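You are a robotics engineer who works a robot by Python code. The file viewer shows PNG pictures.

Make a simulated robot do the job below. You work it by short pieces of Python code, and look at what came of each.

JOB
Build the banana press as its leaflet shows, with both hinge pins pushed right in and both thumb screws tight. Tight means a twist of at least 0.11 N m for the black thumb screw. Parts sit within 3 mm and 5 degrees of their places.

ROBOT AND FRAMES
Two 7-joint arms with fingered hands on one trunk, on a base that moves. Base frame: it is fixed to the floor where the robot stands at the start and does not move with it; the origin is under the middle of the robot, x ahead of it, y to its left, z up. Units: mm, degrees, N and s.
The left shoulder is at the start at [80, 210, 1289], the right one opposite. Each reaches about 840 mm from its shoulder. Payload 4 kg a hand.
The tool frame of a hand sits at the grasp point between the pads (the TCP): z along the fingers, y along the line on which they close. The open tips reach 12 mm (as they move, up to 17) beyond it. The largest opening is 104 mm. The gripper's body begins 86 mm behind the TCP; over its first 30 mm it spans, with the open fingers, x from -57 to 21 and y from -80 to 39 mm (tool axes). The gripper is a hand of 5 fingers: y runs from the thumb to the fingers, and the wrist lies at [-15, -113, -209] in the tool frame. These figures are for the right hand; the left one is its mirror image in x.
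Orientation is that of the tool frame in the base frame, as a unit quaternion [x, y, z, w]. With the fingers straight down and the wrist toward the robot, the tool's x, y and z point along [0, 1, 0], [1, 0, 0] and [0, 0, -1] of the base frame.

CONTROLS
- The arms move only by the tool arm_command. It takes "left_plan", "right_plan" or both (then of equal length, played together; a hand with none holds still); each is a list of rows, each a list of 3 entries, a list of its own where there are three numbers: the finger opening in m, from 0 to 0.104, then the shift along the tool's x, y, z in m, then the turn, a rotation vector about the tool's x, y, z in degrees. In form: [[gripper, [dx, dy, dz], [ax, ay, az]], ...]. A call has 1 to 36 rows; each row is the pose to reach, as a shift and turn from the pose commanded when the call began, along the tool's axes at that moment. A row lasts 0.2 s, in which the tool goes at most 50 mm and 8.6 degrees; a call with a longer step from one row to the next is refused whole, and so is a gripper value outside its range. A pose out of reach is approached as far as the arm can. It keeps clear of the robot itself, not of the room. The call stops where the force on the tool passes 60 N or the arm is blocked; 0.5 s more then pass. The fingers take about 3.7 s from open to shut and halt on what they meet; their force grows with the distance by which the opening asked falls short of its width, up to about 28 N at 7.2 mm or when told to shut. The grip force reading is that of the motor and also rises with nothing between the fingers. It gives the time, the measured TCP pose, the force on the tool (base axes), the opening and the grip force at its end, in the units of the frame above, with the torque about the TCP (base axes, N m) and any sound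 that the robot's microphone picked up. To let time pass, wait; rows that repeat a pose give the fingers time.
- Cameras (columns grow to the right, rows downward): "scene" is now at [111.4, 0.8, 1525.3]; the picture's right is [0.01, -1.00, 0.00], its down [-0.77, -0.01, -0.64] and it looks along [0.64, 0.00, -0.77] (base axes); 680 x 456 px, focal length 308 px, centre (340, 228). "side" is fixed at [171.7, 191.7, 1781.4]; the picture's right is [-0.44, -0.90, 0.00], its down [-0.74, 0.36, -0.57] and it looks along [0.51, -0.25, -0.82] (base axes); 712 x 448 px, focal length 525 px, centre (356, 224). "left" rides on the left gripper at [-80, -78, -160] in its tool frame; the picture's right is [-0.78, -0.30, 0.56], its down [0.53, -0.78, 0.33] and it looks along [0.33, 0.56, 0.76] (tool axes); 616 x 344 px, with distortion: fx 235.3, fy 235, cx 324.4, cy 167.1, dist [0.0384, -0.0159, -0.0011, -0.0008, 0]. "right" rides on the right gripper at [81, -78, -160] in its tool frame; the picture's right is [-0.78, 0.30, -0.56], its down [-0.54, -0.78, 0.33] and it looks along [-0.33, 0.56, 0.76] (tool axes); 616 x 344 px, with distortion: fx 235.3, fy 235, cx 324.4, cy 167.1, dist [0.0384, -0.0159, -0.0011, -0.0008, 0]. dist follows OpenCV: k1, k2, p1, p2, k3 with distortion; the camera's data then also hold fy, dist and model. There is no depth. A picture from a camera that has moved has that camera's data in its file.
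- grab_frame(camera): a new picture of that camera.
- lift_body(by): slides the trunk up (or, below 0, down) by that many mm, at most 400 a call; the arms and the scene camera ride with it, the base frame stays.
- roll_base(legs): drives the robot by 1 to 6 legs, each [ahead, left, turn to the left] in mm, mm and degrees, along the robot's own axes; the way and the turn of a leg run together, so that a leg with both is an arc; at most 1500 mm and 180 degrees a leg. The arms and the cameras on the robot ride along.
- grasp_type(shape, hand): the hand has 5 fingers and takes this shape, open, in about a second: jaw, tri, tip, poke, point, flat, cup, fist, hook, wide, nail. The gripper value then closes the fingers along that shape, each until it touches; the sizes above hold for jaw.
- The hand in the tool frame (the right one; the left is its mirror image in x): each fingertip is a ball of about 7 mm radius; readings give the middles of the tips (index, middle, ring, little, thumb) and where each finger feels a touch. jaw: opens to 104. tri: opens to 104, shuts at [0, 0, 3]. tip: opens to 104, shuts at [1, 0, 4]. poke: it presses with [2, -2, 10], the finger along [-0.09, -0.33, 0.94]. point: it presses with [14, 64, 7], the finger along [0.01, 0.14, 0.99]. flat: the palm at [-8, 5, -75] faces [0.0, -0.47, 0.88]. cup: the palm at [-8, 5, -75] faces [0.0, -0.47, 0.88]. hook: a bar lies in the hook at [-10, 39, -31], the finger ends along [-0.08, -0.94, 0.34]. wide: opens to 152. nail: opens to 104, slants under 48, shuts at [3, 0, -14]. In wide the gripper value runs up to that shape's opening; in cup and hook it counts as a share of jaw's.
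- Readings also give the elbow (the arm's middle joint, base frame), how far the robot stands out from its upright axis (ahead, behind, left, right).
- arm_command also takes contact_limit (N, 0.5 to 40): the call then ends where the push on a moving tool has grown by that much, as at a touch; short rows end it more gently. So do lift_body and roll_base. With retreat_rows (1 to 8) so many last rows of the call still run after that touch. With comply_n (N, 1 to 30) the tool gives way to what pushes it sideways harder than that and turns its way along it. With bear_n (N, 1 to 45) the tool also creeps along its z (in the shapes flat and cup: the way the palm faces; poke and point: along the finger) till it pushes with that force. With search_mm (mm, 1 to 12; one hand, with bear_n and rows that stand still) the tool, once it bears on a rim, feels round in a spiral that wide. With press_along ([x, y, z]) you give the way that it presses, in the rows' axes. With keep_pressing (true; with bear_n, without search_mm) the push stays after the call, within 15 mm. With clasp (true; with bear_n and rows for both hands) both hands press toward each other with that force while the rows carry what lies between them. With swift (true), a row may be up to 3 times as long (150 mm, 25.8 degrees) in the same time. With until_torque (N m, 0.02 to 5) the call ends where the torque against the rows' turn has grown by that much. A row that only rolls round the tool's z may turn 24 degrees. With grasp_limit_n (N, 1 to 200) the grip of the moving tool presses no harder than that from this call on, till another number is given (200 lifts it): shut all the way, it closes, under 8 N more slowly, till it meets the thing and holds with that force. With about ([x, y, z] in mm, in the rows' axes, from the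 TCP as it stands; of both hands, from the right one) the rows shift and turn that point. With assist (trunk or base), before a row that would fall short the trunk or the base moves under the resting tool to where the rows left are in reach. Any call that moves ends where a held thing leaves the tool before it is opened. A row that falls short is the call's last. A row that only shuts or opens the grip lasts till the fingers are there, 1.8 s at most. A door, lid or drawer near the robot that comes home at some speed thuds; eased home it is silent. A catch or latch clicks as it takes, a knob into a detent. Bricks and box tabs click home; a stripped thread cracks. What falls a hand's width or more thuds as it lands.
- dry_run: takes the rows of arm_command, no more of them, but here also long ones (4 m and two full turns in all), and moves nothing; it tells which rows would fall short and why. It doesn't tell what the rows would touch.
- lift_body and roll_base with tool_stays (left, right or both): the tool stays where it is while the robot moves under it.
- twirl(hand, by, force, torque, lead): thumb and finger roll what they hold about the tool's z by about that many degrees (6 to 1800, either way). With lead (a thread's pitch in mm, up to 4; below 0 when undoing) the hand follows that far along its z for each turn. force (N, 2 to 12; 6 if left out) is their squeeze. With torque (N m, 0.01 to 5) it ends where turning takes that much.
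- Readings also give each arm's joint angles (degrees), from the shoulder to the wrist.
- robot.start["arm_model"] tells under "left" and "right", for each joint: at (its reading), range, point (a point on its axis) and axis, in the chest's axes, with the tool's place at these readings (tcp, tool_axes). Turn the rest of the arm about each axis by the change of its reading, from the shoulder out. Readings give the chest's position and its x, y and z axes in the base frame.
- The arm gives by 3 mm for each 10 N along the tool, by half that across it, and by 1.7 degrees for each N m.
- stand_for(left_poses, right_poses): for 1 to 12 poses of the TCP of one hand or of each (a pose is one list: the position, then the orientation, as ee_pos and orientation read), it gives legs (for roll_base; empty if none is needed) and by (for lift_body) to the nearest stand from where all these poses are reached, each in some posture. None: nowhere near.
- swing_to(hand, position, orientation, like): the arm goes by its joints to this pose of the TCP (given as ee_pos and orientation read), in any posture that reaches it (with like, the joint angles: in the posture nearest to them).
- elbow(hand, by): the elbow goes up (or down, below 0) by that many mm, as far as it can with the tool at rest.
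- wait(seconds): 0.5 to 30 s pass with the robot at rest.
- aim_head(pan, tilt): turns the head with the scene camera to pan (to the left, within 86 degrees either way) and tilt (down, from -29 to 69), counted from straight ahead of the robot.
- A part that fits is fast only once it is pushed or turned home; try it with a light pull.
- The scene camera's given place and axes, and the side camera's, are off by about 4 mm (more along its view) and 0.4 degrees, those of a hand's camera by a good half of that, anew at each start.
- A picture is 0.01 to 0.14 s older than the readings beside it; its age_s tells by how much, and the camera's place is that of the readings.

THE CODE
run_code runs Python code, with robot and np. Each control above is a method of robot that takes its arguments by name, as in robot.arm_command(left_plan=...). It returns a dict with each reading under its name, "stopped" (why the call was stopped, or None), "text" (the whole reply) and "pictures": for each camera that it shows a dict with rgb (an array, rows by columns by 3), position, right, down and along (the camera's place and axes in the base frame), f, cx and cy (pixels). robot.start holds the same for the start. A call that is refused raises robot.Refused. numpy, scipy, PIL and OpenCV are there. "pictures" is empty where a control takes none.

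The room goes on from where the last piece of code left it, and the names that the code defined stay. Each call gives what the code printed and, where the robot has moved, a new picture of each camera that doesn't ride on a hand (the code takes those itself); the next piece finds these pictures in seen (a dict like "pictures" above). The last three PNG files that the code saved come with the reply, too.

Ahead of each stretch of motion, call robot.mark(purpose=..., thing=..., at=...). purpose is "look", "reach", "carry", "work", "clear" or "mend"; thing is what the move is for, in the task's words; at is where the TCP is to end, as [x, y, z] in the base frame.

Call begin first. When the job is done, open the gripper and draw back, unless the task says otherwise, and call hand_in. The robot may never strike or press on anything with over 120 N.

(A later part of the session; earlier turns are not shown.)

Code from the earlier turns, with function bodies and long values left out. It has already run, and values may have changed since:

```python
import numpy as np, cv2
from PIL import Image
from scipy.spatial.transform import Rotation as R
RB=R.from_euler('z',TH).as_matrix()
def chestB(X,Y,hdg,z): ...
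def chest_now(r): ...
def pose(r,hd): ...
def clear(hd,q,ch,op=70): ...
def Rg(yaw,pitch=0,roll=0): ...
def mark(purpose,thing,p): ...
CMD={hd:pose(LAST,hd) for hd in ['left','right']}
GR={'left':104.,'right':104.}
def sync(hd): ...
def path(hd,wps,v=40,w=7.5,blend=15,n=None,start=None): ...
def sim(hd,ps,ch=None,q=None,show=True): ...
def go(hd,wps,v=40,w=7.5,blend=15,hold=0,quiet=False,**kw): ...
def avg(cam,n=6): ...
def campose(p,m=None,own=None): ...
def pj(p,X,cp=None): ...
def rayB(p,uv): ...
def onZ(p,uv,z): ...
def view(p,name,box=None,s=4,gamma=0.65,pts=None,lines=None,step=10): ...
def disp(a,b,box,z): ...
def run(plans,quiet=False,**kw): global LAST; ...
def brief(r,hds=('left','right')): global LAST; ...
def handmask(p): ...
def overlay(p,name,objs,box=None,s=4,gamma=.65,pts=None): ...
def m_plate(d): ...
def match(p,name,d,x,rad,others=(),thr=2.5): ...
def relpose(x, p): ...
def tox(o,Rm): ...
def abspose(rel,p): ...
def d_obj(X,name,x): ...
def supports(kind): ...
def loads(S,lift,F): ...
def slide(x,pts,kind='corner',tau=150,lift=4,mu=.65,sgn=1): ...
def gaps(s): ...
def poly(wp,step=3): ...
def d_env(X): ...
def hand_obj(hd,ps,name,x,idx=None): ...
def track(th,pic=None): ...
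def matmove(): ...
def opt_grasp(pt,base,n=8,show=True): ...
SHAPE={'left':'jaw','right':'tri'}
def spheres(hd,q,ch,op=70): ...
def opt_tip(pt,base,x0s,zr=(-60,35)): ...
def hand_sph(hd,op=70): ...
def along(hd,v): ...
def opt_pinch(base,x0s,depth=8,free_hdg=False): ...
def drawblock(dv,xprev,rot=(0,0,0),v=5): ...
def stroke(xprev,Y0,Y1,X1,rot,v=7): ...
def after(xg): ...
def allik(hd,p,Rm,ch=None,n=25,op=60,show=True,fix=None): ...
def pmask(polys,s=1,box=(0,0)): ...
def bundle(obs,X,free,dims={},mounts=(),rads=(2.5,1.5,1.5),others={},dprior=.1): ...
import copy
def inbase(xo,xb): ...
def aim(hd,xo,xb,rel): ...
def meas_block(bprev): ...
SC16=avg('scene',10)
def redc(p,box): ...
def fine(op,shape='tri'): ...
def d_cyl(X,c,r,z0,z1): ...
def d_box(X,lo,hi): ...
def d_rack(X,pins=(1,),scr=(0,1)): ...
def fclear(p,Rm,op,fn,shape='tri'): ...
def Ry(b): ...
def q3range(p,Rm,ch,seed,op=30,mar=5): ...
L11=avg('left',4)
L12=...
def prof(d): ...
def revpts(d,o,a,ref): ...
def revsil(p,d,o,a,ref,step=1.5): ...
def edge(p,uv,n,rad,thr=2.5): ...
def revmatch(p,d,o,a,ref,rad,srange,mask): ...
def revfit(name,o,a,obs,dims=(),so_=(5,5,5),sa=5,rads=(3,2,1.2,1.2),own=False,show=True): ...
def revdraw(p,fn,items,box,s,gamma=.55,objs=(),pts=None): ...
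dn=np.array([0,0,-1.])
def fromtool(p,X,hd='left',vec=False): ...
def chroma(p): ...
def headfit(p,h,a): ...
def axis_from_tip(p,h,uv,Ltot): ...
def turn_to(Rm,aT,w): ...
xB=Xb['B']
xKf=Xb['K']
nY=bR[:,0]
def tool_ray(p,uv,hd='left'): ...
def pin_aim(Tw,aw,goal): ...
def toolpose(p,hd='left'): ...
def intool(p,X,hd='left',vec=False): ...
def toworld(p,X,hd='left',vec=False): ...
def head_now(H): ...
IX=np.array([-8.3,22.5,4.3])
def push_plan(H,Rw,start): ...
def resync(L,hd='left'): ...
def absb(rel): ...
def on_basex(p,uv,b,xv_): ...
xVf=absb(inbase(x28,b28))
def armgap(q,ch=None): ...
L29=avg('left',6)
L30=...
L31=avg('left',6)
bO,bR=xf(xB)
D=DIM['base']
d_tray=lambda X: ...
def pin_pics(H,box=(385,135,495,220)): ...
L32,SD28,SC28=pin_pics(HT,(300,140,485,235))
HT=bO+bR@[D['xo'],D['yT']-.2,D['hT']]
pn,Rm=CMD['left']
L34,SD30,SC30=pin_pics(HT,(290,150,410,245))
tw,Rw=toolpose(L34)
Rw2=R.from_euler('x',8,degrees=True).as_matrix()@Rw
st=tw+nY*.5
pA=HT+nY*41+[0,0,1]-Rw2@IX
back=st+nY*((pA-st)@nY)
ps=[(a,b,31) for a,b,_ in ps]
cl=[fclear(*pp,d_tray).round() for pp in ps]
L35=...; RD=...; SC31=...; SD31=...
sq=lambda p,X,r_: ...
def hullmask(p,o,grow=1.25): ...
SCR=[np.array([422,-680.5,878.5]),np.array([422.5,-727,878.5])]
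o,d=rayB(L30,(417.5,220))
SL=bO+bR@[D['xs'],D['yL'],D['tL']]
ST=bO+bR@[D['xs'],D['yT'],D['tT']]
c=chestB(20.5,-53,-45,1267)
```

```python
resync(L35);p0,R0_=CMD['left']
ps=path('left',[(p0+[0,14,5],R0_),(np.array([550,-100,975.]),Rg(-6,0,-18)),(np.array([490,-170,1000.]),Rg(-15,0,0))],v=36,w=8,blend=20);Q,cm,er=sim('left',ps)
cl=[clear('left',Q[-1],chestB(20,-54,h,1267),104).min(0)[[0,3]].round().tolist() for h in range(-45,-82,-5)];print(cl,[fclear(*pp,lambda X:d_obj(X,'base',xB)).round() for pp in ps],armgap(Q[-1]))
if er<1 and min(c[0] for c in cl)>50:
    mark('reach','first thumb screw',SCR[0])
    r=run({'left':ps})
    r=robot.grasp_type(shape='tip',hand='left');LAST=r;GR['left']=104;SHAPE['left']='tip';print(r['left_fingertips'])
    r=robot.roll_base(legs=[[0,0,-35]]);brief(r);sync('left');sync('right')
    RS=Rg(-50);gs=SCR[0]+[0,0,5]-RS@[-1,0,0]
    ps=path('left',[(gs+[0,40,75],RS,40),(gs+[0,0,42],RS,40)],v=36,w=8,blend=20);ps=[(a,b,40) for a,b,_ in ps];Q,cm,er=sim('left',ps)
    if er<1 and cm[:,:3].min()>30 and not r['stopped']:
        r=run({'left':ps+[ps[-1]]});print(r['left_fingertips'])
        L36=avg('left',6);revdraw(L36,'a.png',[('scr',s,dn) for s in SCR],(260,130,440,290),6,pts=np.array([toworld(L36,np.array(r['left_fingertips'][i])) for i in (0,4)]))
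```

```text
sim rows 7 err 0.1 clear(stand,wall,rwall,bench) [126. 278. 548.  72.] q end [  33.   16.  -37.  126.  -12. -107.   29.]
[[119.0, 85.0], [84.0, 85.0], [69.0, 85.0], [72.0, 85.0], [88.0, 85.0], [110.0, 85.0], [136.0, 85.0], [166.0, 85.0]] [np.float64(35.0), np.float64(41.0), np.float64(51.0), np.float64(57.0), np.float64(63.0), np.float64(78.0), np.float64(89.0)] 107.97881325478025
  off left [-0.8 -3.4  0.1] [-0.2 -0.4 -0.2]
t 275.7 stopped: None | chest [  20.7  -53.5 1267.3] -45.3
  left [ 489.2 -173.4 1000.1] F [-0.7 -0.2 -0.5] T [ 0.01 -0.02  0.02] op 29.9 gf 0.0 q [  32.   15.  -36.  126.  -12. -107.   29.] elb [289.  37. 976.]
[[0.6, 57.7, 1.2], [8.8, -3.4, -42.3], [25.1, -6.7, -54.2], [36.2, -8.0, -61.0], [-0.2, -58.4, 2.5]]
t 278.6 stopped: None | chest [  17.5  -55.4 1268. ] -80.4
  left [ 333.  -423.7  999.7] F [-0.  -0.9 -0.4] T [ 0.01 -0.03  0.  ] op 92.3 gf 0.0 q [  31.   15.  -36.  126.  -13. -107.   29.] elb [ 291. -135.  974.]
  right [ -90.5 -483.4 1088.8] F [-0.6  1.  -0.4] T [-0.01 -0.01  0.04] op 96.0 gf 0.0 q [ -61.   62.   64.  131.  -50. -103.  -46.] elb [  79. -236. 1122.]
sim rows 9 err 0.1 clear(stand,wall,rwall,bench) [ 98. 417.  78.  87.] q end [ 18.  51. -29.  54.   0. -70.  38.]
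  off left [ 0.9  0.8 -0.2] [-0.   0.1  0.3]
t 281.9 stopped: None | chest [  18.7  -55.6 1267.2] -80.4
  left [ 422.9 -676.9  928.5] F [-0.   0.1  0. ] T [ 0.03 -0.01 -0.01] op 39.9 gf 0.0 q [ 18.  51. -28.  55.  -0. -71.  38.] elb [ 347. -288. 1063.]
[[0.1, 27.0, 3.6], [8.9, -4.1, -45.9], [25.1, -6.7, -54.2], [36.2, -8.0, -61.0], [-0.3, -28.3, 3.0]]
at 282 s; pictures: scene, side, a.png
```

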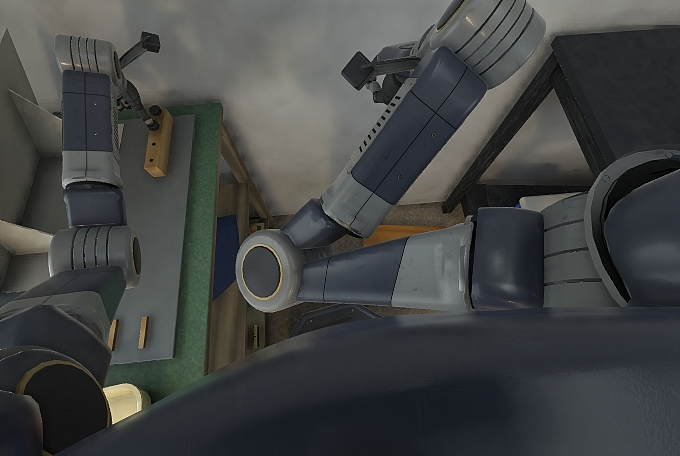

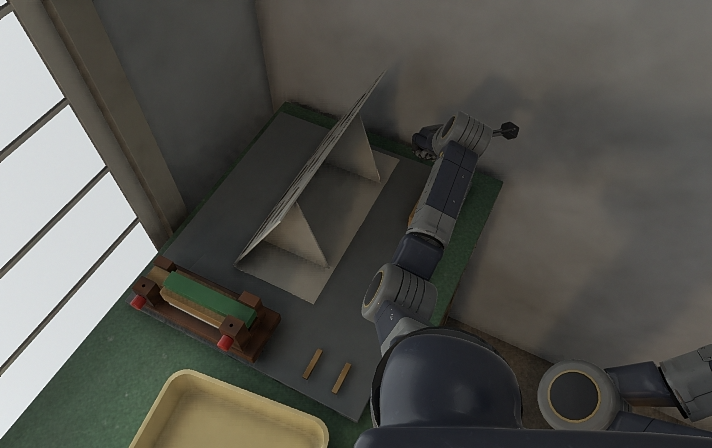

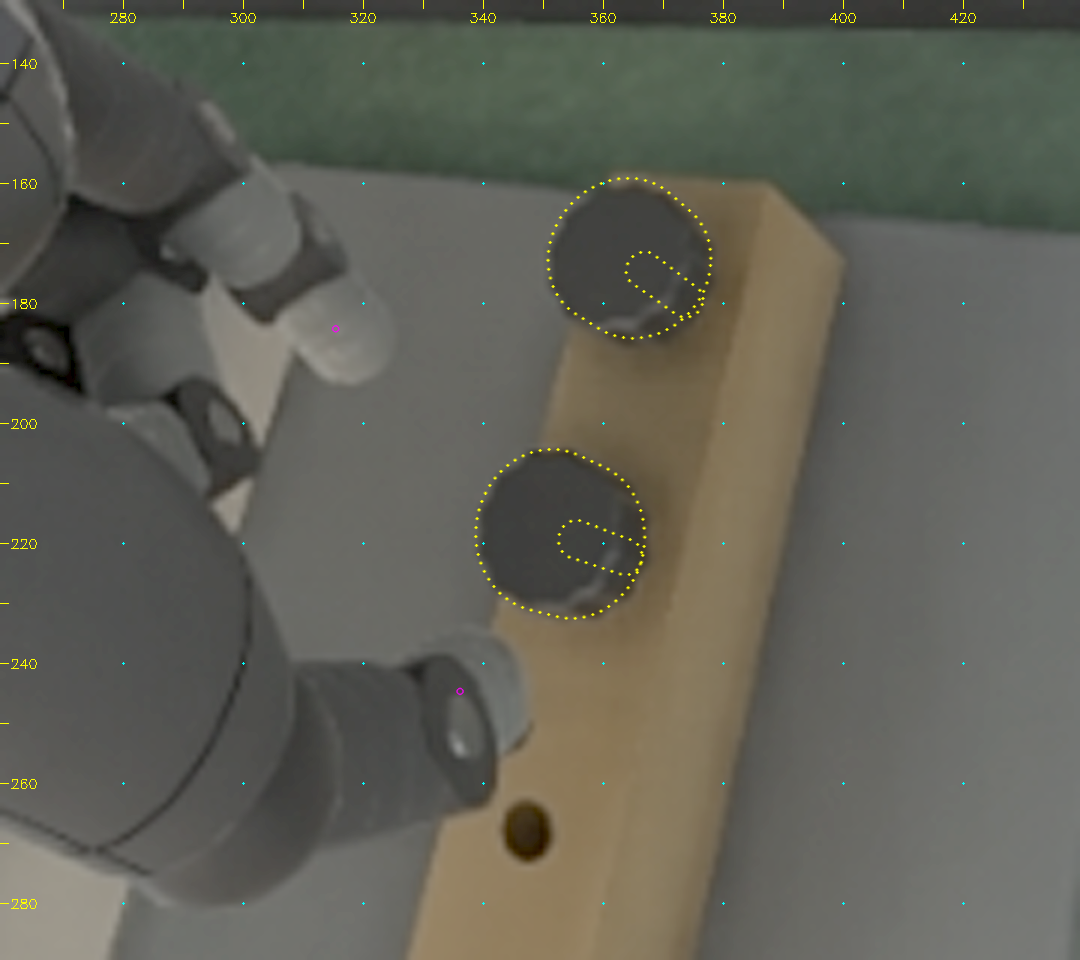

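```python
def scr_obs(i): return [(p,(0,0),[hullmask(p,SCR[1-i])]) for p in (L36,L30,L29,L31,L12,L11,SC16,SD31,SC31)]
for i in (1,0): SCR[i],a=revfit('scr',SCR[i],dn,scr_obs(i),dims=('R','H'),own=True,sa=1.)
GS=np.array([-.3,0,4.9]);resync(L36);gs=SCR[0]-RS@GS
r=go('left',[(gs+[0,0,20],RS,38),(gs,RS,36)],v=12,blend=5,hold=1)
L37=avg('left',6)
THs=[[295,232],[325,232],[338,228],[350,240],[345,268],[295,280]];FIs=[[295,165],[322,170],[330,188],[322,197],[308,197],[295,185]]
s37,a=revfit('scr',SCR[0],dn,[(L37,(0,0),[THs,FIs])]+scr_obs(0),own=True,sa=1.);print(intool(L37,s37).round(2),r['left_fingertips'])
revdraw(L37,'a.png',[('scr',s37,dn)],(270,150,390,270),8,pts=np.array([toworld(L37,np.array(r['left_fingertips'][i])) for i in (0,4)]))
```

```text
scr [ 421.1  -723.27  881.49] [-0.004 -0.005 -1.   ] +- [0.45 0.75 0.59 0.75 0.83] n 284 rms 0.33 {'R': (12.43, 0.08), 'H': (5.57, 0.16)}
scr [ 421.05 -678.25  881.71] [ 0.005  0.001 -1.   ] +- [0.44 0.65 0.56 0.75 0.78] n 319 rms 0.35 {'R': (12.39, 0.08), 'H': (5.64, 0.15)}
  off left [-0.5  2.2  2.2] [ 0.1  0.1 -0.2]
t 283.4 stopped: None | chest [  18.8  -55.6 1267.2] -80.4
  left [ 420.8 -675.8  888.8] F [-0.4 -0.6 -0.6] T [-0.04  0.   -0.01] op 33.5 gf 0.1 q [ 17.  48. -29.  51.  -1. -65.  39.] elb [ 341. -278. 1053.]
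scr [ 420.88 -678.46  881.55] [ 0.007  0.001 -1.   ] +- [0.35 0.44 0.42 0.59 0.65] n 381 rms 0.4 {}
[-1.43  0.98  6.93] [[-0.3, 25.1, 4.2], [8.9, -4.1, -45.9], [25.1, -6.7, -54.2], [37.2, -8.3, -62.1], [0.5, -26.7, 3.3]]
at 283 s; pictures: scene, side, a.png
```

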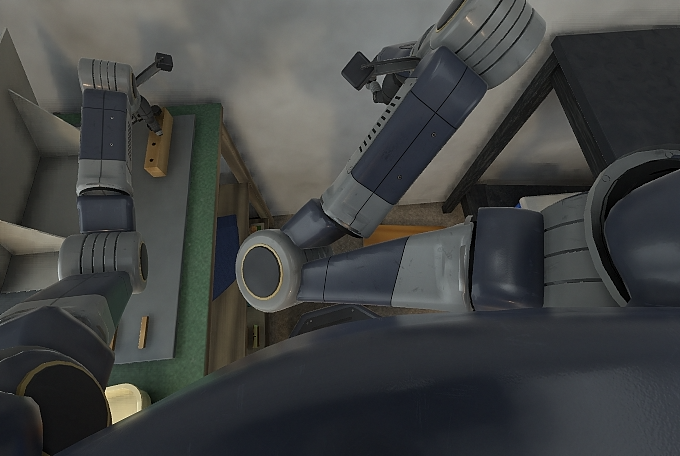

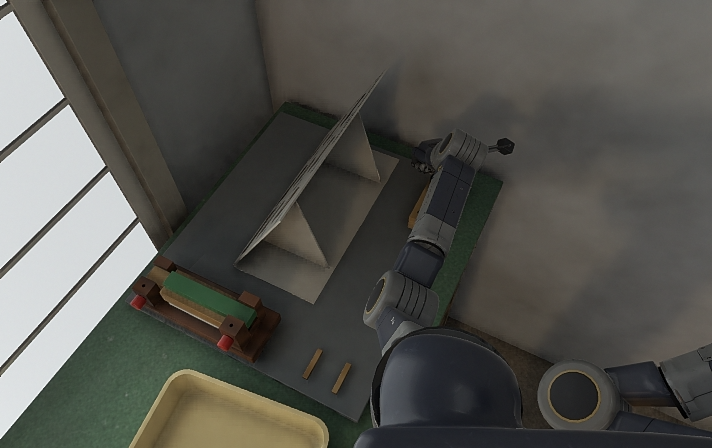

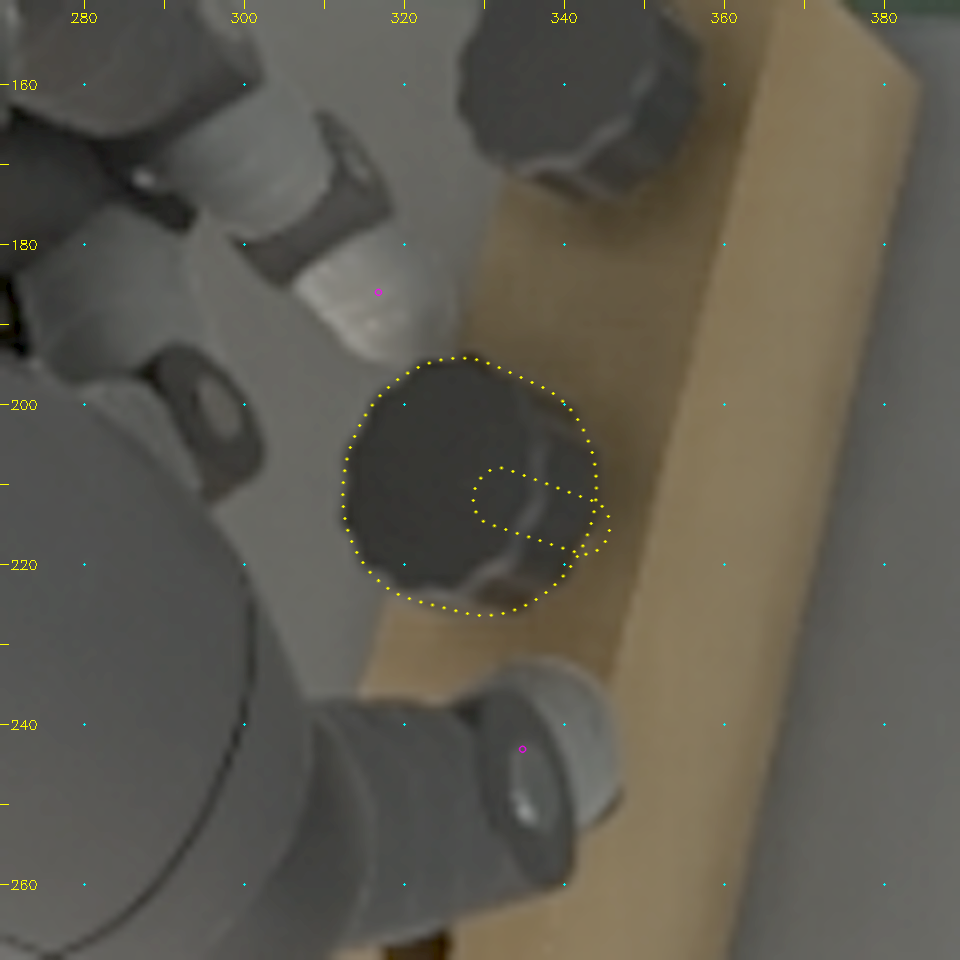

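```python
GS=np.array([-.2,-.5,4.7]);gs=CMD['left'][0]+RS@(intool(L37,s37)-GS)
r=run({'left':[(gs,RS,32),(gs,RS,17),(gs,RS,17),(gs,RS,17)]});print(r['left_fingertips'])
Fm=RB.T@r['left_mean force'];tc=r.get('left_touch');L38=avg('left',4);view(L38,'b.png',(285,175,375,255),10,gamma=.5)
if tc and all(tc[i] for i in (0,4)) and np.linalg.norm(Fm)<2.5 and r['left_grasp_force']>5:
    mark('carry','first thumb screw',SL+[0,0,35])
    r=go('left',[(gs+[0,0,42],RS)],v=7,hold=1)
L39=avg('left',6);view(L39,'a.png',(285,175,375,255),10,gamma=.5);SC32=avg('scene',6);u,v=pj(SC32,gs+[0,0,30])[0];view(SC32,'c.png',(u-30,v-30,u+30,v+30),13,gamma=.5)
```

```text
off left [-0.5  0.4  1.3] [ 0.1  0.2 -0.2]
t 285.1 stopped: None | chest [  18.7  -55.7 1267.2] -80.4
  left [ 420.8 -679.6  885.7] F [-0.8  0.2 -0.7] T [0.   0.02 0.03] op 19.3 gf 9.9 q [ 17.  49. -29.  50.  -1. -65.  39.] elb [ 339. -280. 1054.]
   left_mean force : [0.   0.02 0.02]
   left_touch : [[-1.6, 12.2, 3.8], None, None, None, [0.2, -13.2, 2.9]]
[[-0.6, 16.5, 4.3], [8.8, -4.5, -54.4], [25.2, -7.1, -61.1], [36.0, -7.3, -67.6], [-0.2, -17.9, 2.8]]
  off left [-1.3  0.5  2.9] [ 0.1  0.2 -0.2]
t 287.1 stopped: None | chest [  18.7  -55.7 1267.2] -80.4
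  left [ 420.  -679.5  929.3] F [-1.1 -0.4  0. ] T [0.   0.   0.03] op 20.3 gf 14.3 q [ 17.  51. -28.  55.  -0. -71.  37.] elb [ 342. -290. 1063.]
   left_touch : [[-0.2, 11.6, 4.1], None, None, None, [0.6, -12.2, 3.0]]
at 287 s; pictures: scene, side, b.png, a.png, c.png
```

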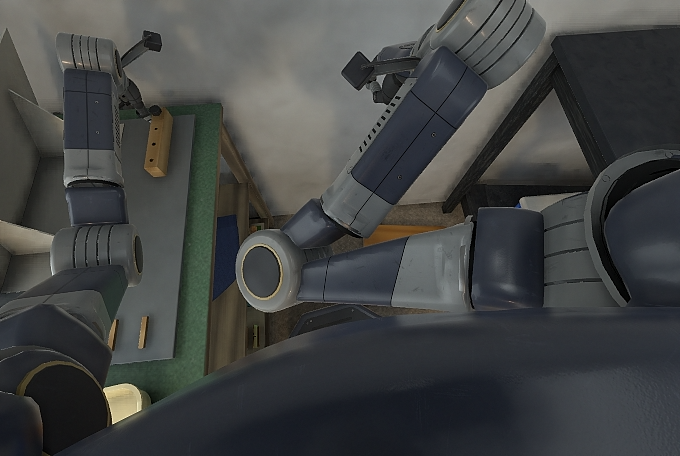

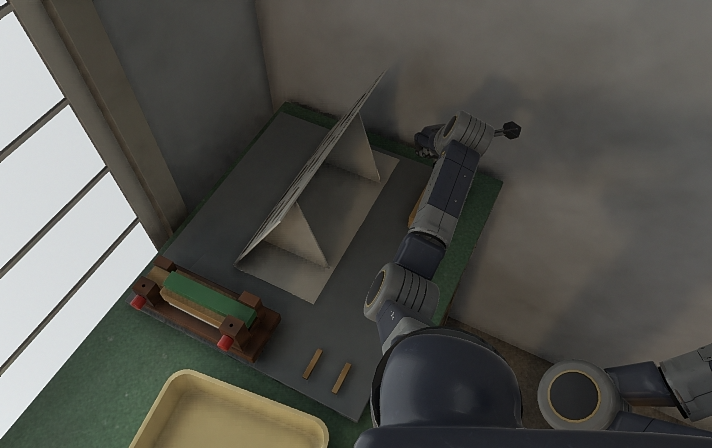

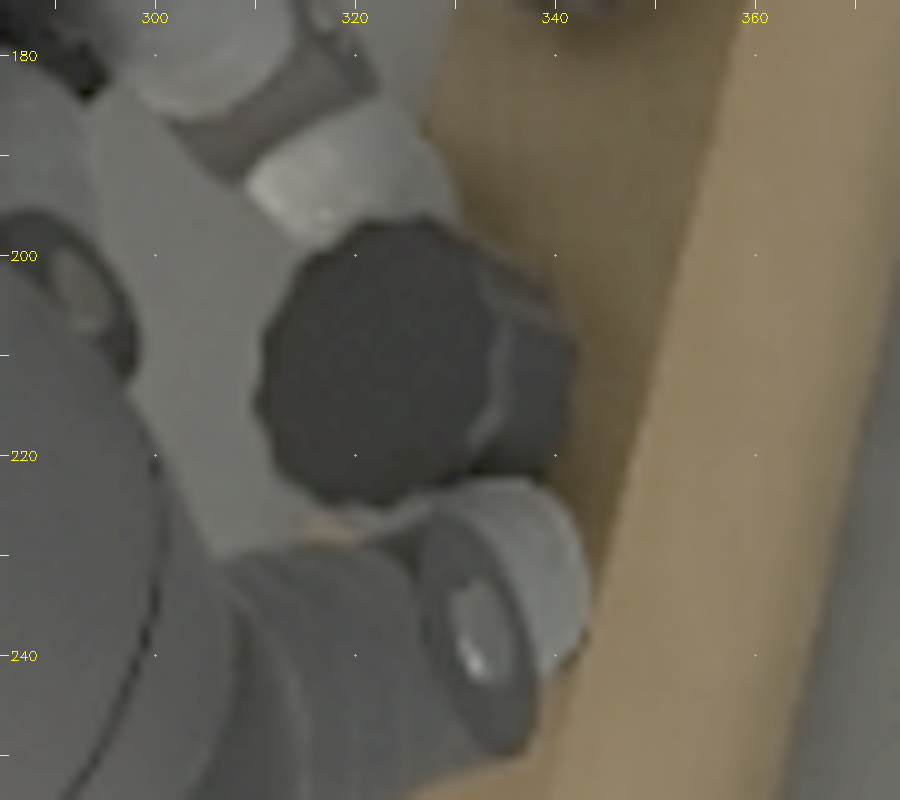

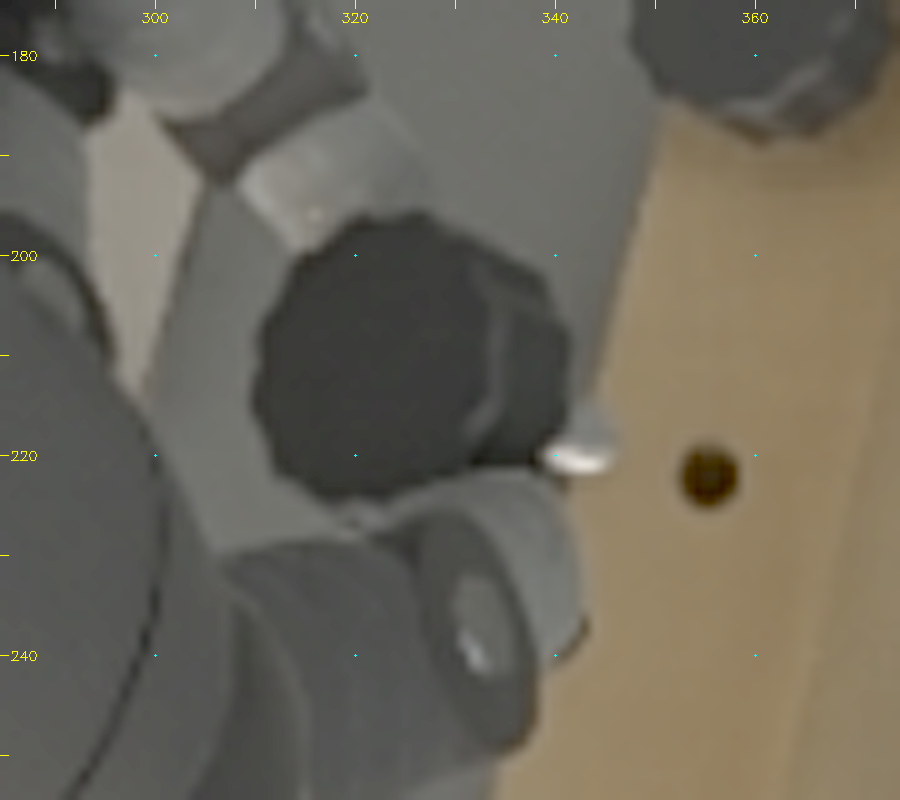

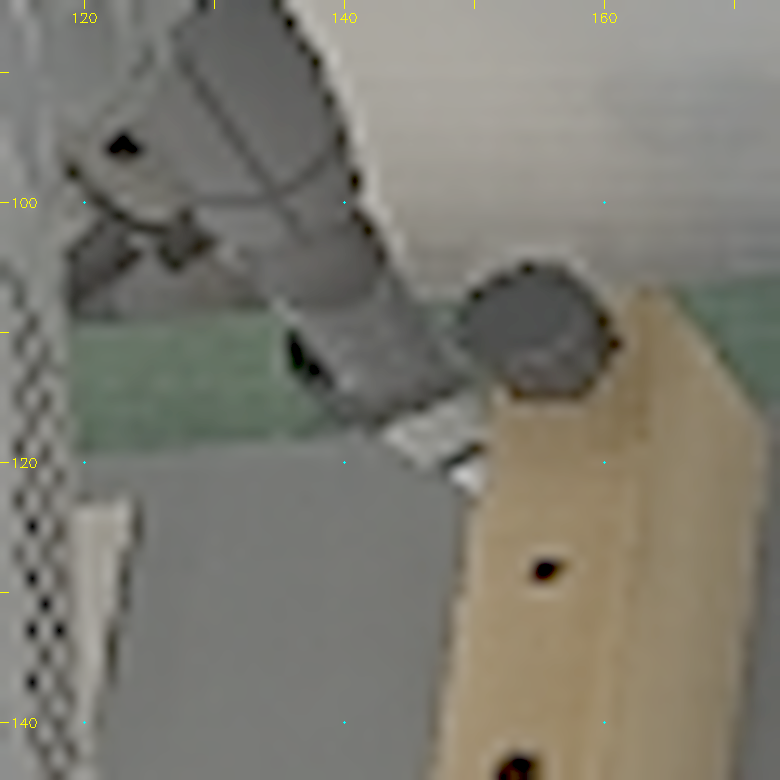

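```python
THs=[[300,228],[322,222],[338,219],[346,232],[342,262],[295,275]];FIs=[[295,165],[322,170],[330,190],[322,192],[308,200],[295,185]];SHK=[[338,212],[352,212],[352,226],[338,226]]
def scr_inhand(p,h,a):
    o,aa=revfit('scr',toworld(p,h),toworld(p,a,vec=True),[(p,(0,0),[THs,SHK])],so_=(.7,.7,.7),sa=1.,rads=(2,1.5,1.2));return intool(p,o),intool(p,aa,vec=True)
hS,aS=scr_inhand(L39,GS,intool(L38,dn,vec=True));print(hS,aS,scr_inhand(L38,GS,intool(L38,dn,vec=True)))
o,d=tool_ray(L39,(343.8,218.5));A=np.c_[aS,-d];st_=np.linalg.lstsq(A,o-hS,rcond=None)[0];print('tip along',st_[0],'miss',(hS+aS*st_[0]-o-d*st_[1]).round(2))
psA=path('left',[(np.array([405,-630,965.]),RS),(np.array([350,-440,1005.]),Rg(-48))],v=40,w=7,blend=25);Q,cm,er=sim('left',psA)
r=run({'left':psA})
cl=min(clear('left',r['left_joint angles'],chestB(19,-55,h,1268),20).min() for h in range(-80,-42,3));print(cl)
if not r['stopped'] and cl>45:
    r=robot.roll_base(legs=[[0,0,35]]);brief(r,['left']);sync('left');sync('right')
    RI=Rg(-10);tipS=hS+aS*st_[0];pe=SL+[0,0,14]-RI@tipS
    ps=path('left',[(np.array([640,-150,1005.]),RI),(pe+[-15,0,28],RI),(pe,RI)],v=38,w=7,blend=20);Q,cm,er=sim('left',ps)
    if er<1 and cm[:,:3].min()>30:
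        r=run({'left':ps+[ps[-1]]})
    SM=[[285,160],[325,170],[335,195],[350,212],[350,226],[345,265],[300,280],[235,255],[235,185]]
    def scr_pics(S,box=(295,170,405,270)):
        L=avg('left',6);Sd=avg('side',6);C=avg('scene',8);L['mask']=[SM]
        for p in (Sd,C):
            Cs,rr=spheres('left',LAST['left_joint angles'],chest_now(LAST),25)[:2];Fi=fine(25,'tip');t,Rm=pose(LAST,'left');Cs=np.vstack([Cs[13:],t+Fi[:,:3]@Rm.T]);rr=np.r_[rr[13:],Fi[:,3]];c,Rc=campose(p);z=(Cs-c)@Rc[:,2];an=np.arange(12)*np.pi/6
            p['mask']=[(uv+(r_*1.3+3)*p['f']/zz*np.c_[np.cos(an),np.sin(an)]).tolist() for uv,r_,zz in zip(pj(p,Cs),rr,z) if zz>100]
        bundle([(p,n,k) for p in (L,Sd,C) for n,k in (('block','K'),('base','B'),('lever','V'))],{'K':xKf,'B':xB,'V':xVf},{},rads=(3,1.5,1.2))
        o,a=toworld(L,hS),toworld(L,aS,vec=True);print('tip',(toworld(L,tipS)-S).round(2),'head',(o-S).round(2))
        revdraw(L,'a.png',[('scr',o,a)],box,10,objs=[('base',xB)],pts=np.array([S,toworld(L,tipS)]),gamma=.5)
        ims=[]
        for p in (Sd,C):
            u,v=pj(p,S+[0,0,15])[0];revdraw(p,'b.png',[('scr',o,a)],(int(u)-25,int(v)-28,int(u)+25,int(v)+28),13,gamma=.6,pts=np.array([S]));ims.append(np.array(Image.open('b.png')))
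        Image.fromarray(np.hstack(ims)).save('b.png');return L,Sd,C
    RD['scr']['L']=st_[0]-RD['scr']['H']
    L40,SD33,SC33=scr_pics(SL)
```

```text
scr [ 419.8  -678.3   923.41] [ 0.001  0.005 -1.   ] +- [0.4  0.13 0.51 0.94 0.97] n 42 rms 0.41 {}
scr [ 419.82 -678.63  881.28] [ 0.     0.003 -1.   ] +- [0.42 0.14 0.53 0.96 0.98] n 42 rms 0.52 {}
[ 0.025 -0.291  4.514] [ 0.005 -0.001  1.   ] (array([-0.142, -0.702,  4.733]), array([0.005, 0.   , 1.   ]))
tip along 30.761616015541748 miss [-0.14  0.15  0.  ]
sim rows 8 err 0.1 clear(stand,wall,rwall,bench) [106. 422.  94.  90.] q end [  29.   20.  -32.  121.  -11. -108.   30.]
  off left [1.4 2.9 1.8] [-0.2 -0.  -0.5]
t 289.2 stopped: None | chest [  18.7  -53.7 1267.1] -80.4
  left [ 351.4 -437.1 1006.8] F [0.3 0.4 1. ] T [ 0.01 -0.06  0.02] op 20.6 gf 13.9 q [  31.   20.  -34.  123.  -10. -108.   30.] elb [ 306. -154.  982.]
   left_touch : [[0.1, 12.0, 4.3], None, None, None, [0.3, -12.0, 2.7]]
59.06832931360421
t 291.4 stopped: None | chest [  19.4  -53.8 1266.1] -45.7
  left [ 511.8 -178.6 1006.5] F [ 0.7 -0.3 -0.5] T [-0.02 -0.03  0.  ] op 20.5 gf 13.7 q [  31.   20.  -34.  122.  -10. -108.   30.] elb [311.  27. 980.]
   left_touch : [[0.4, 11.5, 4.6], None, None, None, [0.6, -12.8, 2.4]]
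sim rows 10 err 0.1 clear(stand,wall,rwall,bench) [ 83.  59. 532.  92.] q end [ 35.  53. -21.  54.   6. -70.  20.]
  off left [0.9 0.5 0.3] [-0.1 -0.3  0.1]
t 293.9 stopped: None | chest [  20.8  -54.5 1265.9] -45.7
  left [ 806.2 -176.9  960.6] F [ 0.5 -1.1  0.2] T [0.01 0.03 0.  ] op 20.4 gf 13.9 q [ 35.  53. -21.  56.   5. -71.  19.] elb [ 450.    5. 1073.]
   left_touch : [[-0.7, 11.8, 4.2], None, None, None, [1.1, -12.0, 3.2]]
n [122, 204, 60, 56, 363, 104, 136, 636, 146] rms 0.332
  {}
tip [ 1.31  0.63 14.38] head [ 1.1   0.48 45.14]
at 294 s; pictures: scene, side, a.png, b.png
```

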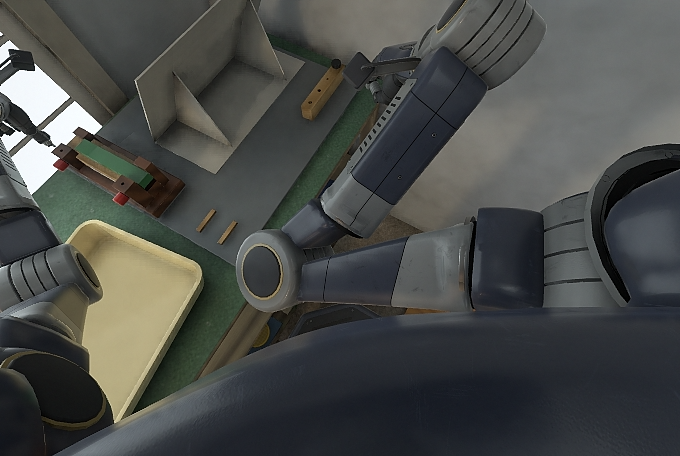

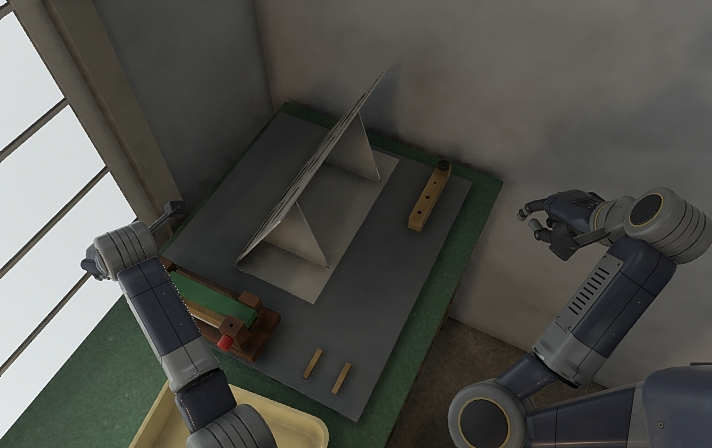

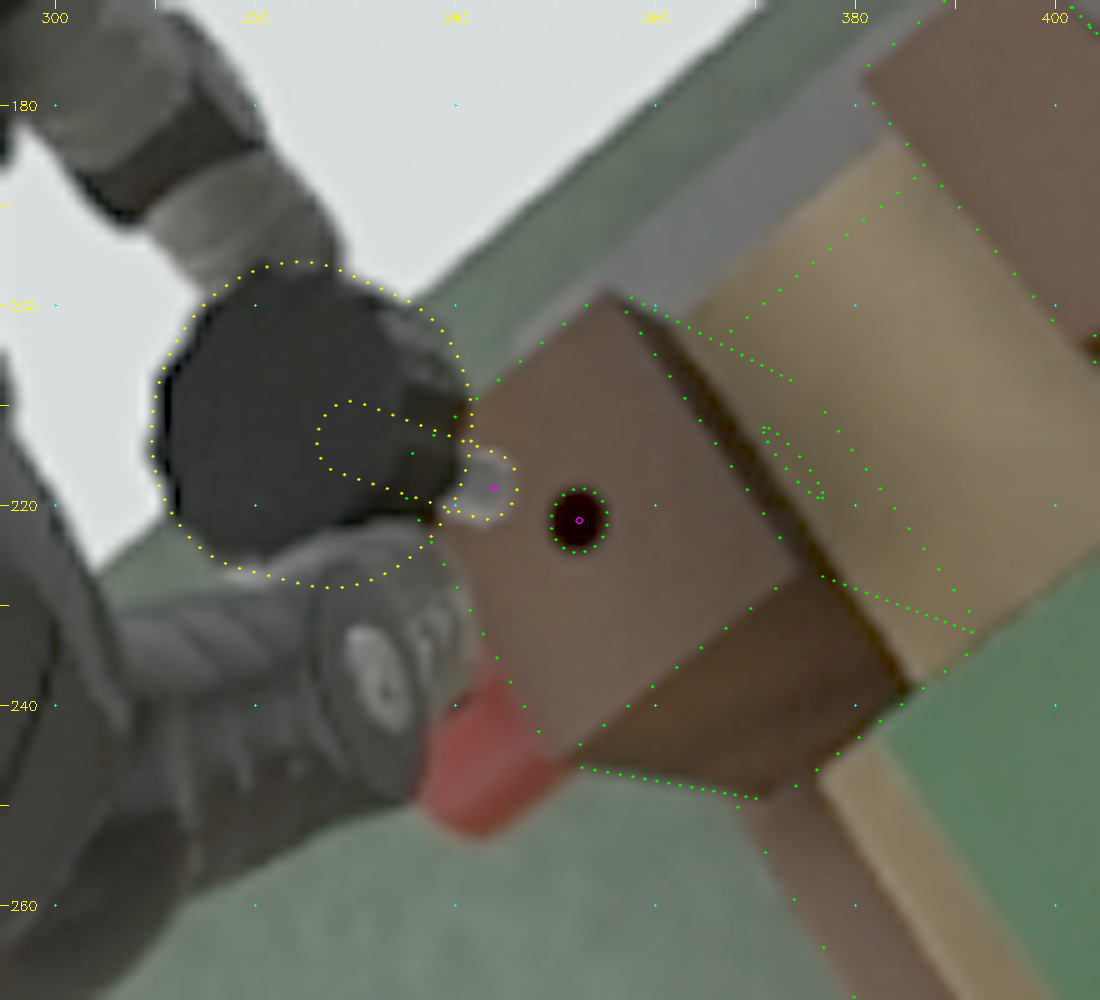

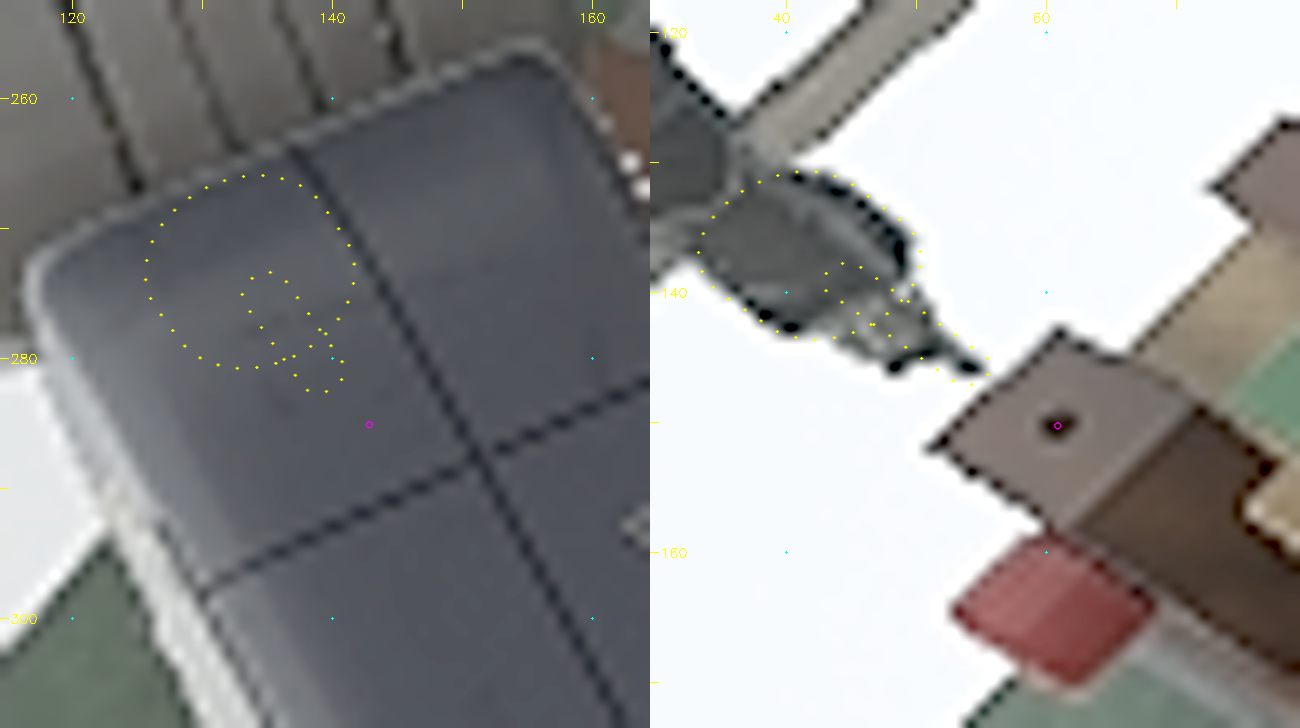

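```python
def scr_aim(L,S,h):
    Tw=toworld(L,tipS);aw=toworld(L,aS,vec=True);Dm=turn_to(np.eye(3),aw,dn);p,Rm=CMD['left'];return S+[0,0,h]+Dm@(p-Tw),Dm@Rm
t=scr_aim(L40,SL,2.5);r=go('left',[t],v=5,hold=1)
L41,_,SC34=scr_pics(SL);t=scr_aim(L41,SL,0)
if np.linalg.norm((toworld(L41,tipS)-SL)[:2])<1.5:
    r=run({'left':[(t[0]-[0,0,z],t[1],17) for z in np.r_[-1.5:17:1.2]]},contact_limit=2.5)
    L42,_,SC35=scr_pics(SL)
```

```text
off left [-0.6  1.4  0.6] [-0.1 -0.1  0.1]
t 295.1 stopped: None | chest [  20.8  -54.6 1265.9] -45.7
  left [ 803.6 -176.5  949. ] F [ 0.2 -0.1  0.3] T [ 0.03  0.04 -0.01] op 20.4 gf 13.9 q [ 35.  52. -21.  55.   5. -69.  20.] elb [ 444.    0. 1066.]
   left_touch : [[-0.8, 11.9, 3.8], None, None, None, [1.6, -12.1, 2.7]]
n [121, 174, 65, 57, 348, 102, 136, 629, 147] rms 0.34
  {}
tip [-1.16 -0.54  2.06] head [-1.11 -0.55 32.83]
  off left [ 0.6  0.2 17.3] [-0.1 -0.1  0.1]
t 296.8 stopped: stopped in row 6 (left hand): the force on the tool changed by as much as was asked; the commanded pose now lies on the row's line, as far along as the tool got | chest [  20.7  -54.6 1265.9] -45.7
  left [ 805.9 -177.2  947.2] F [-0.  -0.7  0.7] T [-0.    0.01  0.02] op 20.4 gf 14.1 q [ 34.  52. -21.  55.   5. -69.  20.] elb [ 446.    3. 1066.]
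   left_touch : [[-1.6, 12.0, 3.7], None, None, None, [-0.4, -12.2, 3.3]]
   stopped in row 6 (left hand) : the force on the tool changed by as much as was asked; the commanded pose now lies on the row's line, as far along as the tool got
n [116, 179, 64, 57, 356, 102, 136, 626, 147] rms 0.334
  {}
tip [ 0.09 -0.55  0.2 ] head [ 0.13 -0.56 30.97]
at 297 s; pictures: scene, side, a.png, b.png
```

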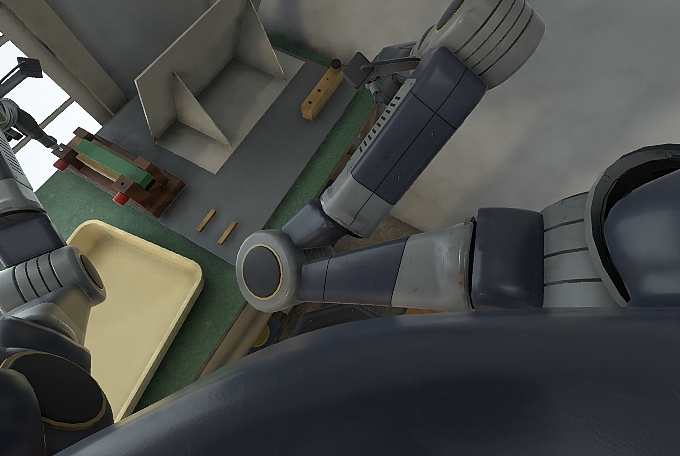

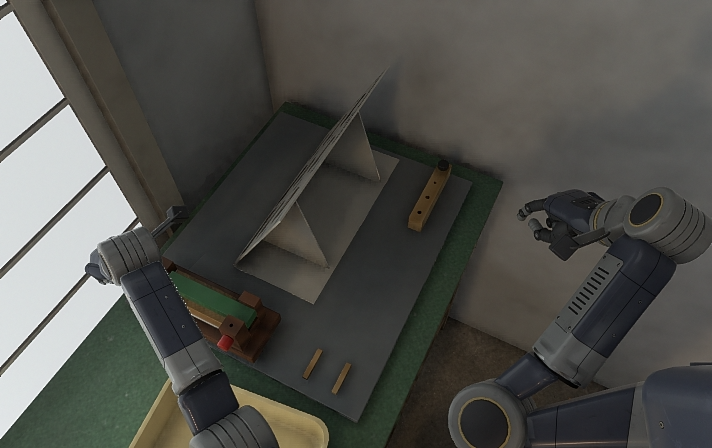

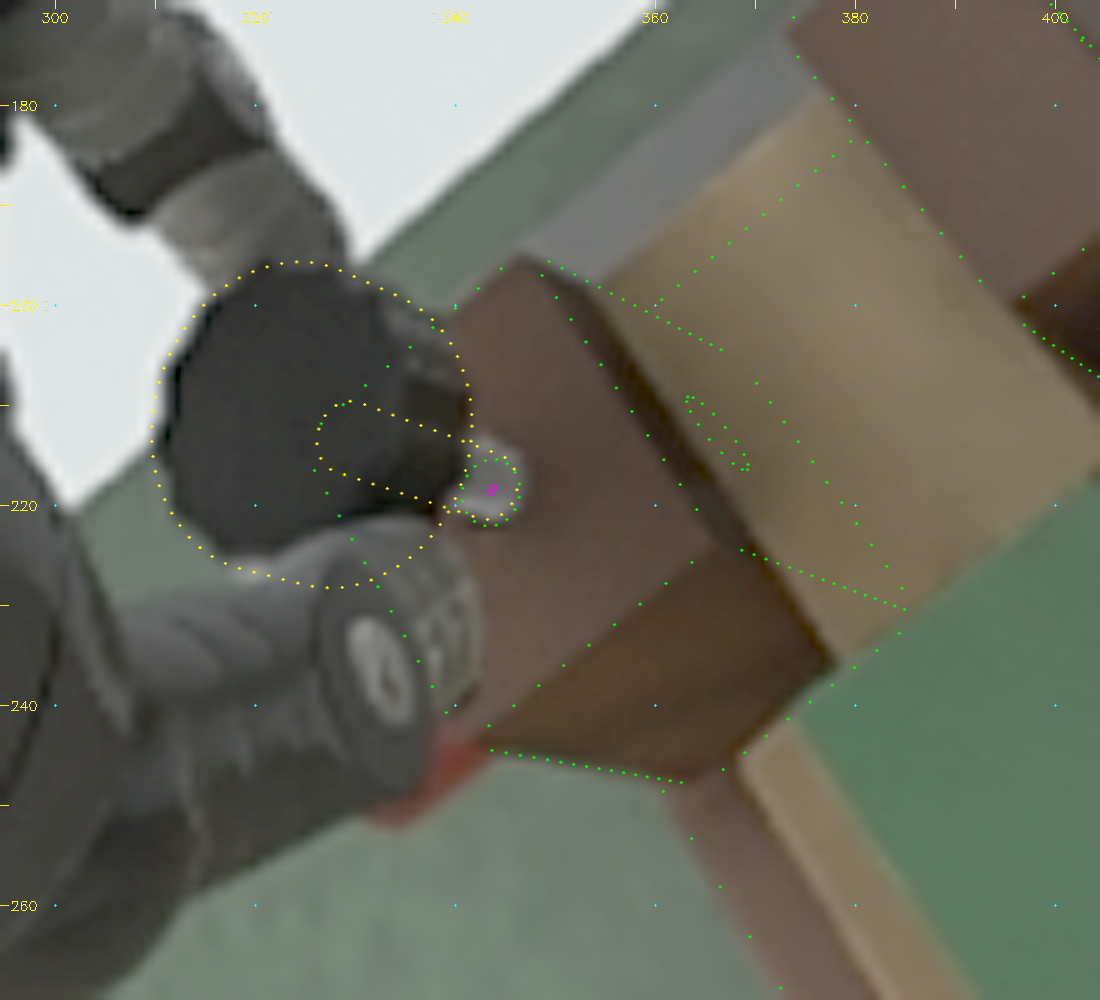

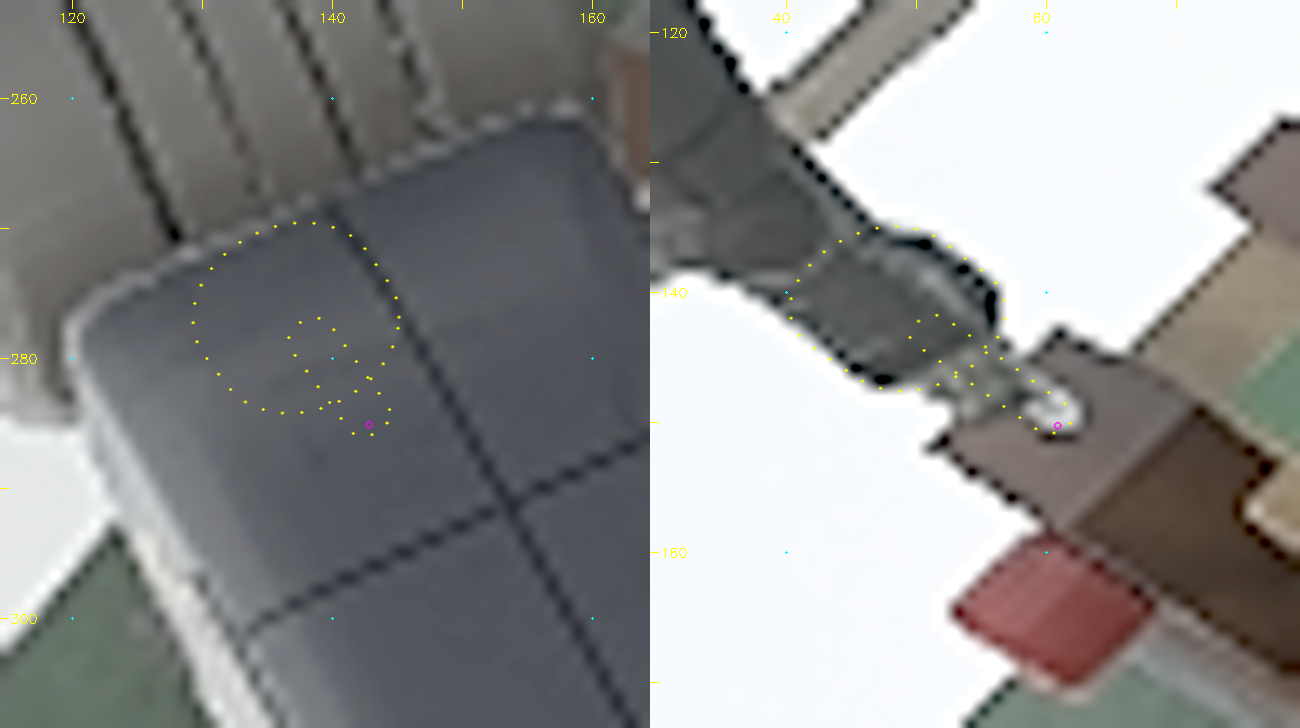

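```python
ims=[]
for p in (L40,L41,L42):
    overlay(p,'t.png',[('base',xB)],(333,205,360,232),16,gamma=.5);ims.append(np.array(Image.open('t.png')))
ims2=[]
for p in (SC33,SC34,SC35):
    overlay(p,'t.png',[('base',xB)],(50,140,68,158),24,gamma=.7);ims2.append(np.array(Image.open('t.png')))
Image.fromarray(np.vstack([np.hstack(ims),np.hstack(ims2)])).save('a.png')
for p in (L40,L41,L42): h,a=scr_inhand(p,hS,aS);print(h.round(2),(toworld(p,h)-SL).round(2))
print(onZ(L42,(344.3,217.5),SL[2])-SL,onZ(SC35,(61.2,149.4),SL[2])-SL)
```

```text
scr [ 806.13 -176.65  956.31] [ 0.005  0.007 -1.   ] +- [0.36 0.23 0.51 0.95 0.97] n 42 rms 0.54 {}
[ 0.1  -0.24  4.35] [ 1.17  0.55 45.3 ]
scr [ 803.77 -177.42  943.82] [ 0.001  0.001 -1.   ] +- [0.36 0.24 0.52 0.96 0.97] n 42 rms 0.54 {}
[ 0.33 -0.43  4.53] [-1.19 -0.23 32.82]
scr [ 805.34 -177.91  941.71] [-0.002 -0.004 -1.   ] +- [0.36 0.24 0.52 0.95 0.97] n 44 rms 0.58 {}
[-0.09 -0.03  4.79] [ 0.37 -0.71 30.7 ]
[ 0.509 -1.219  0.   ] [ 1.06  -1.941  0.   ]
at 297 s; pictures: t.png, a.png
```

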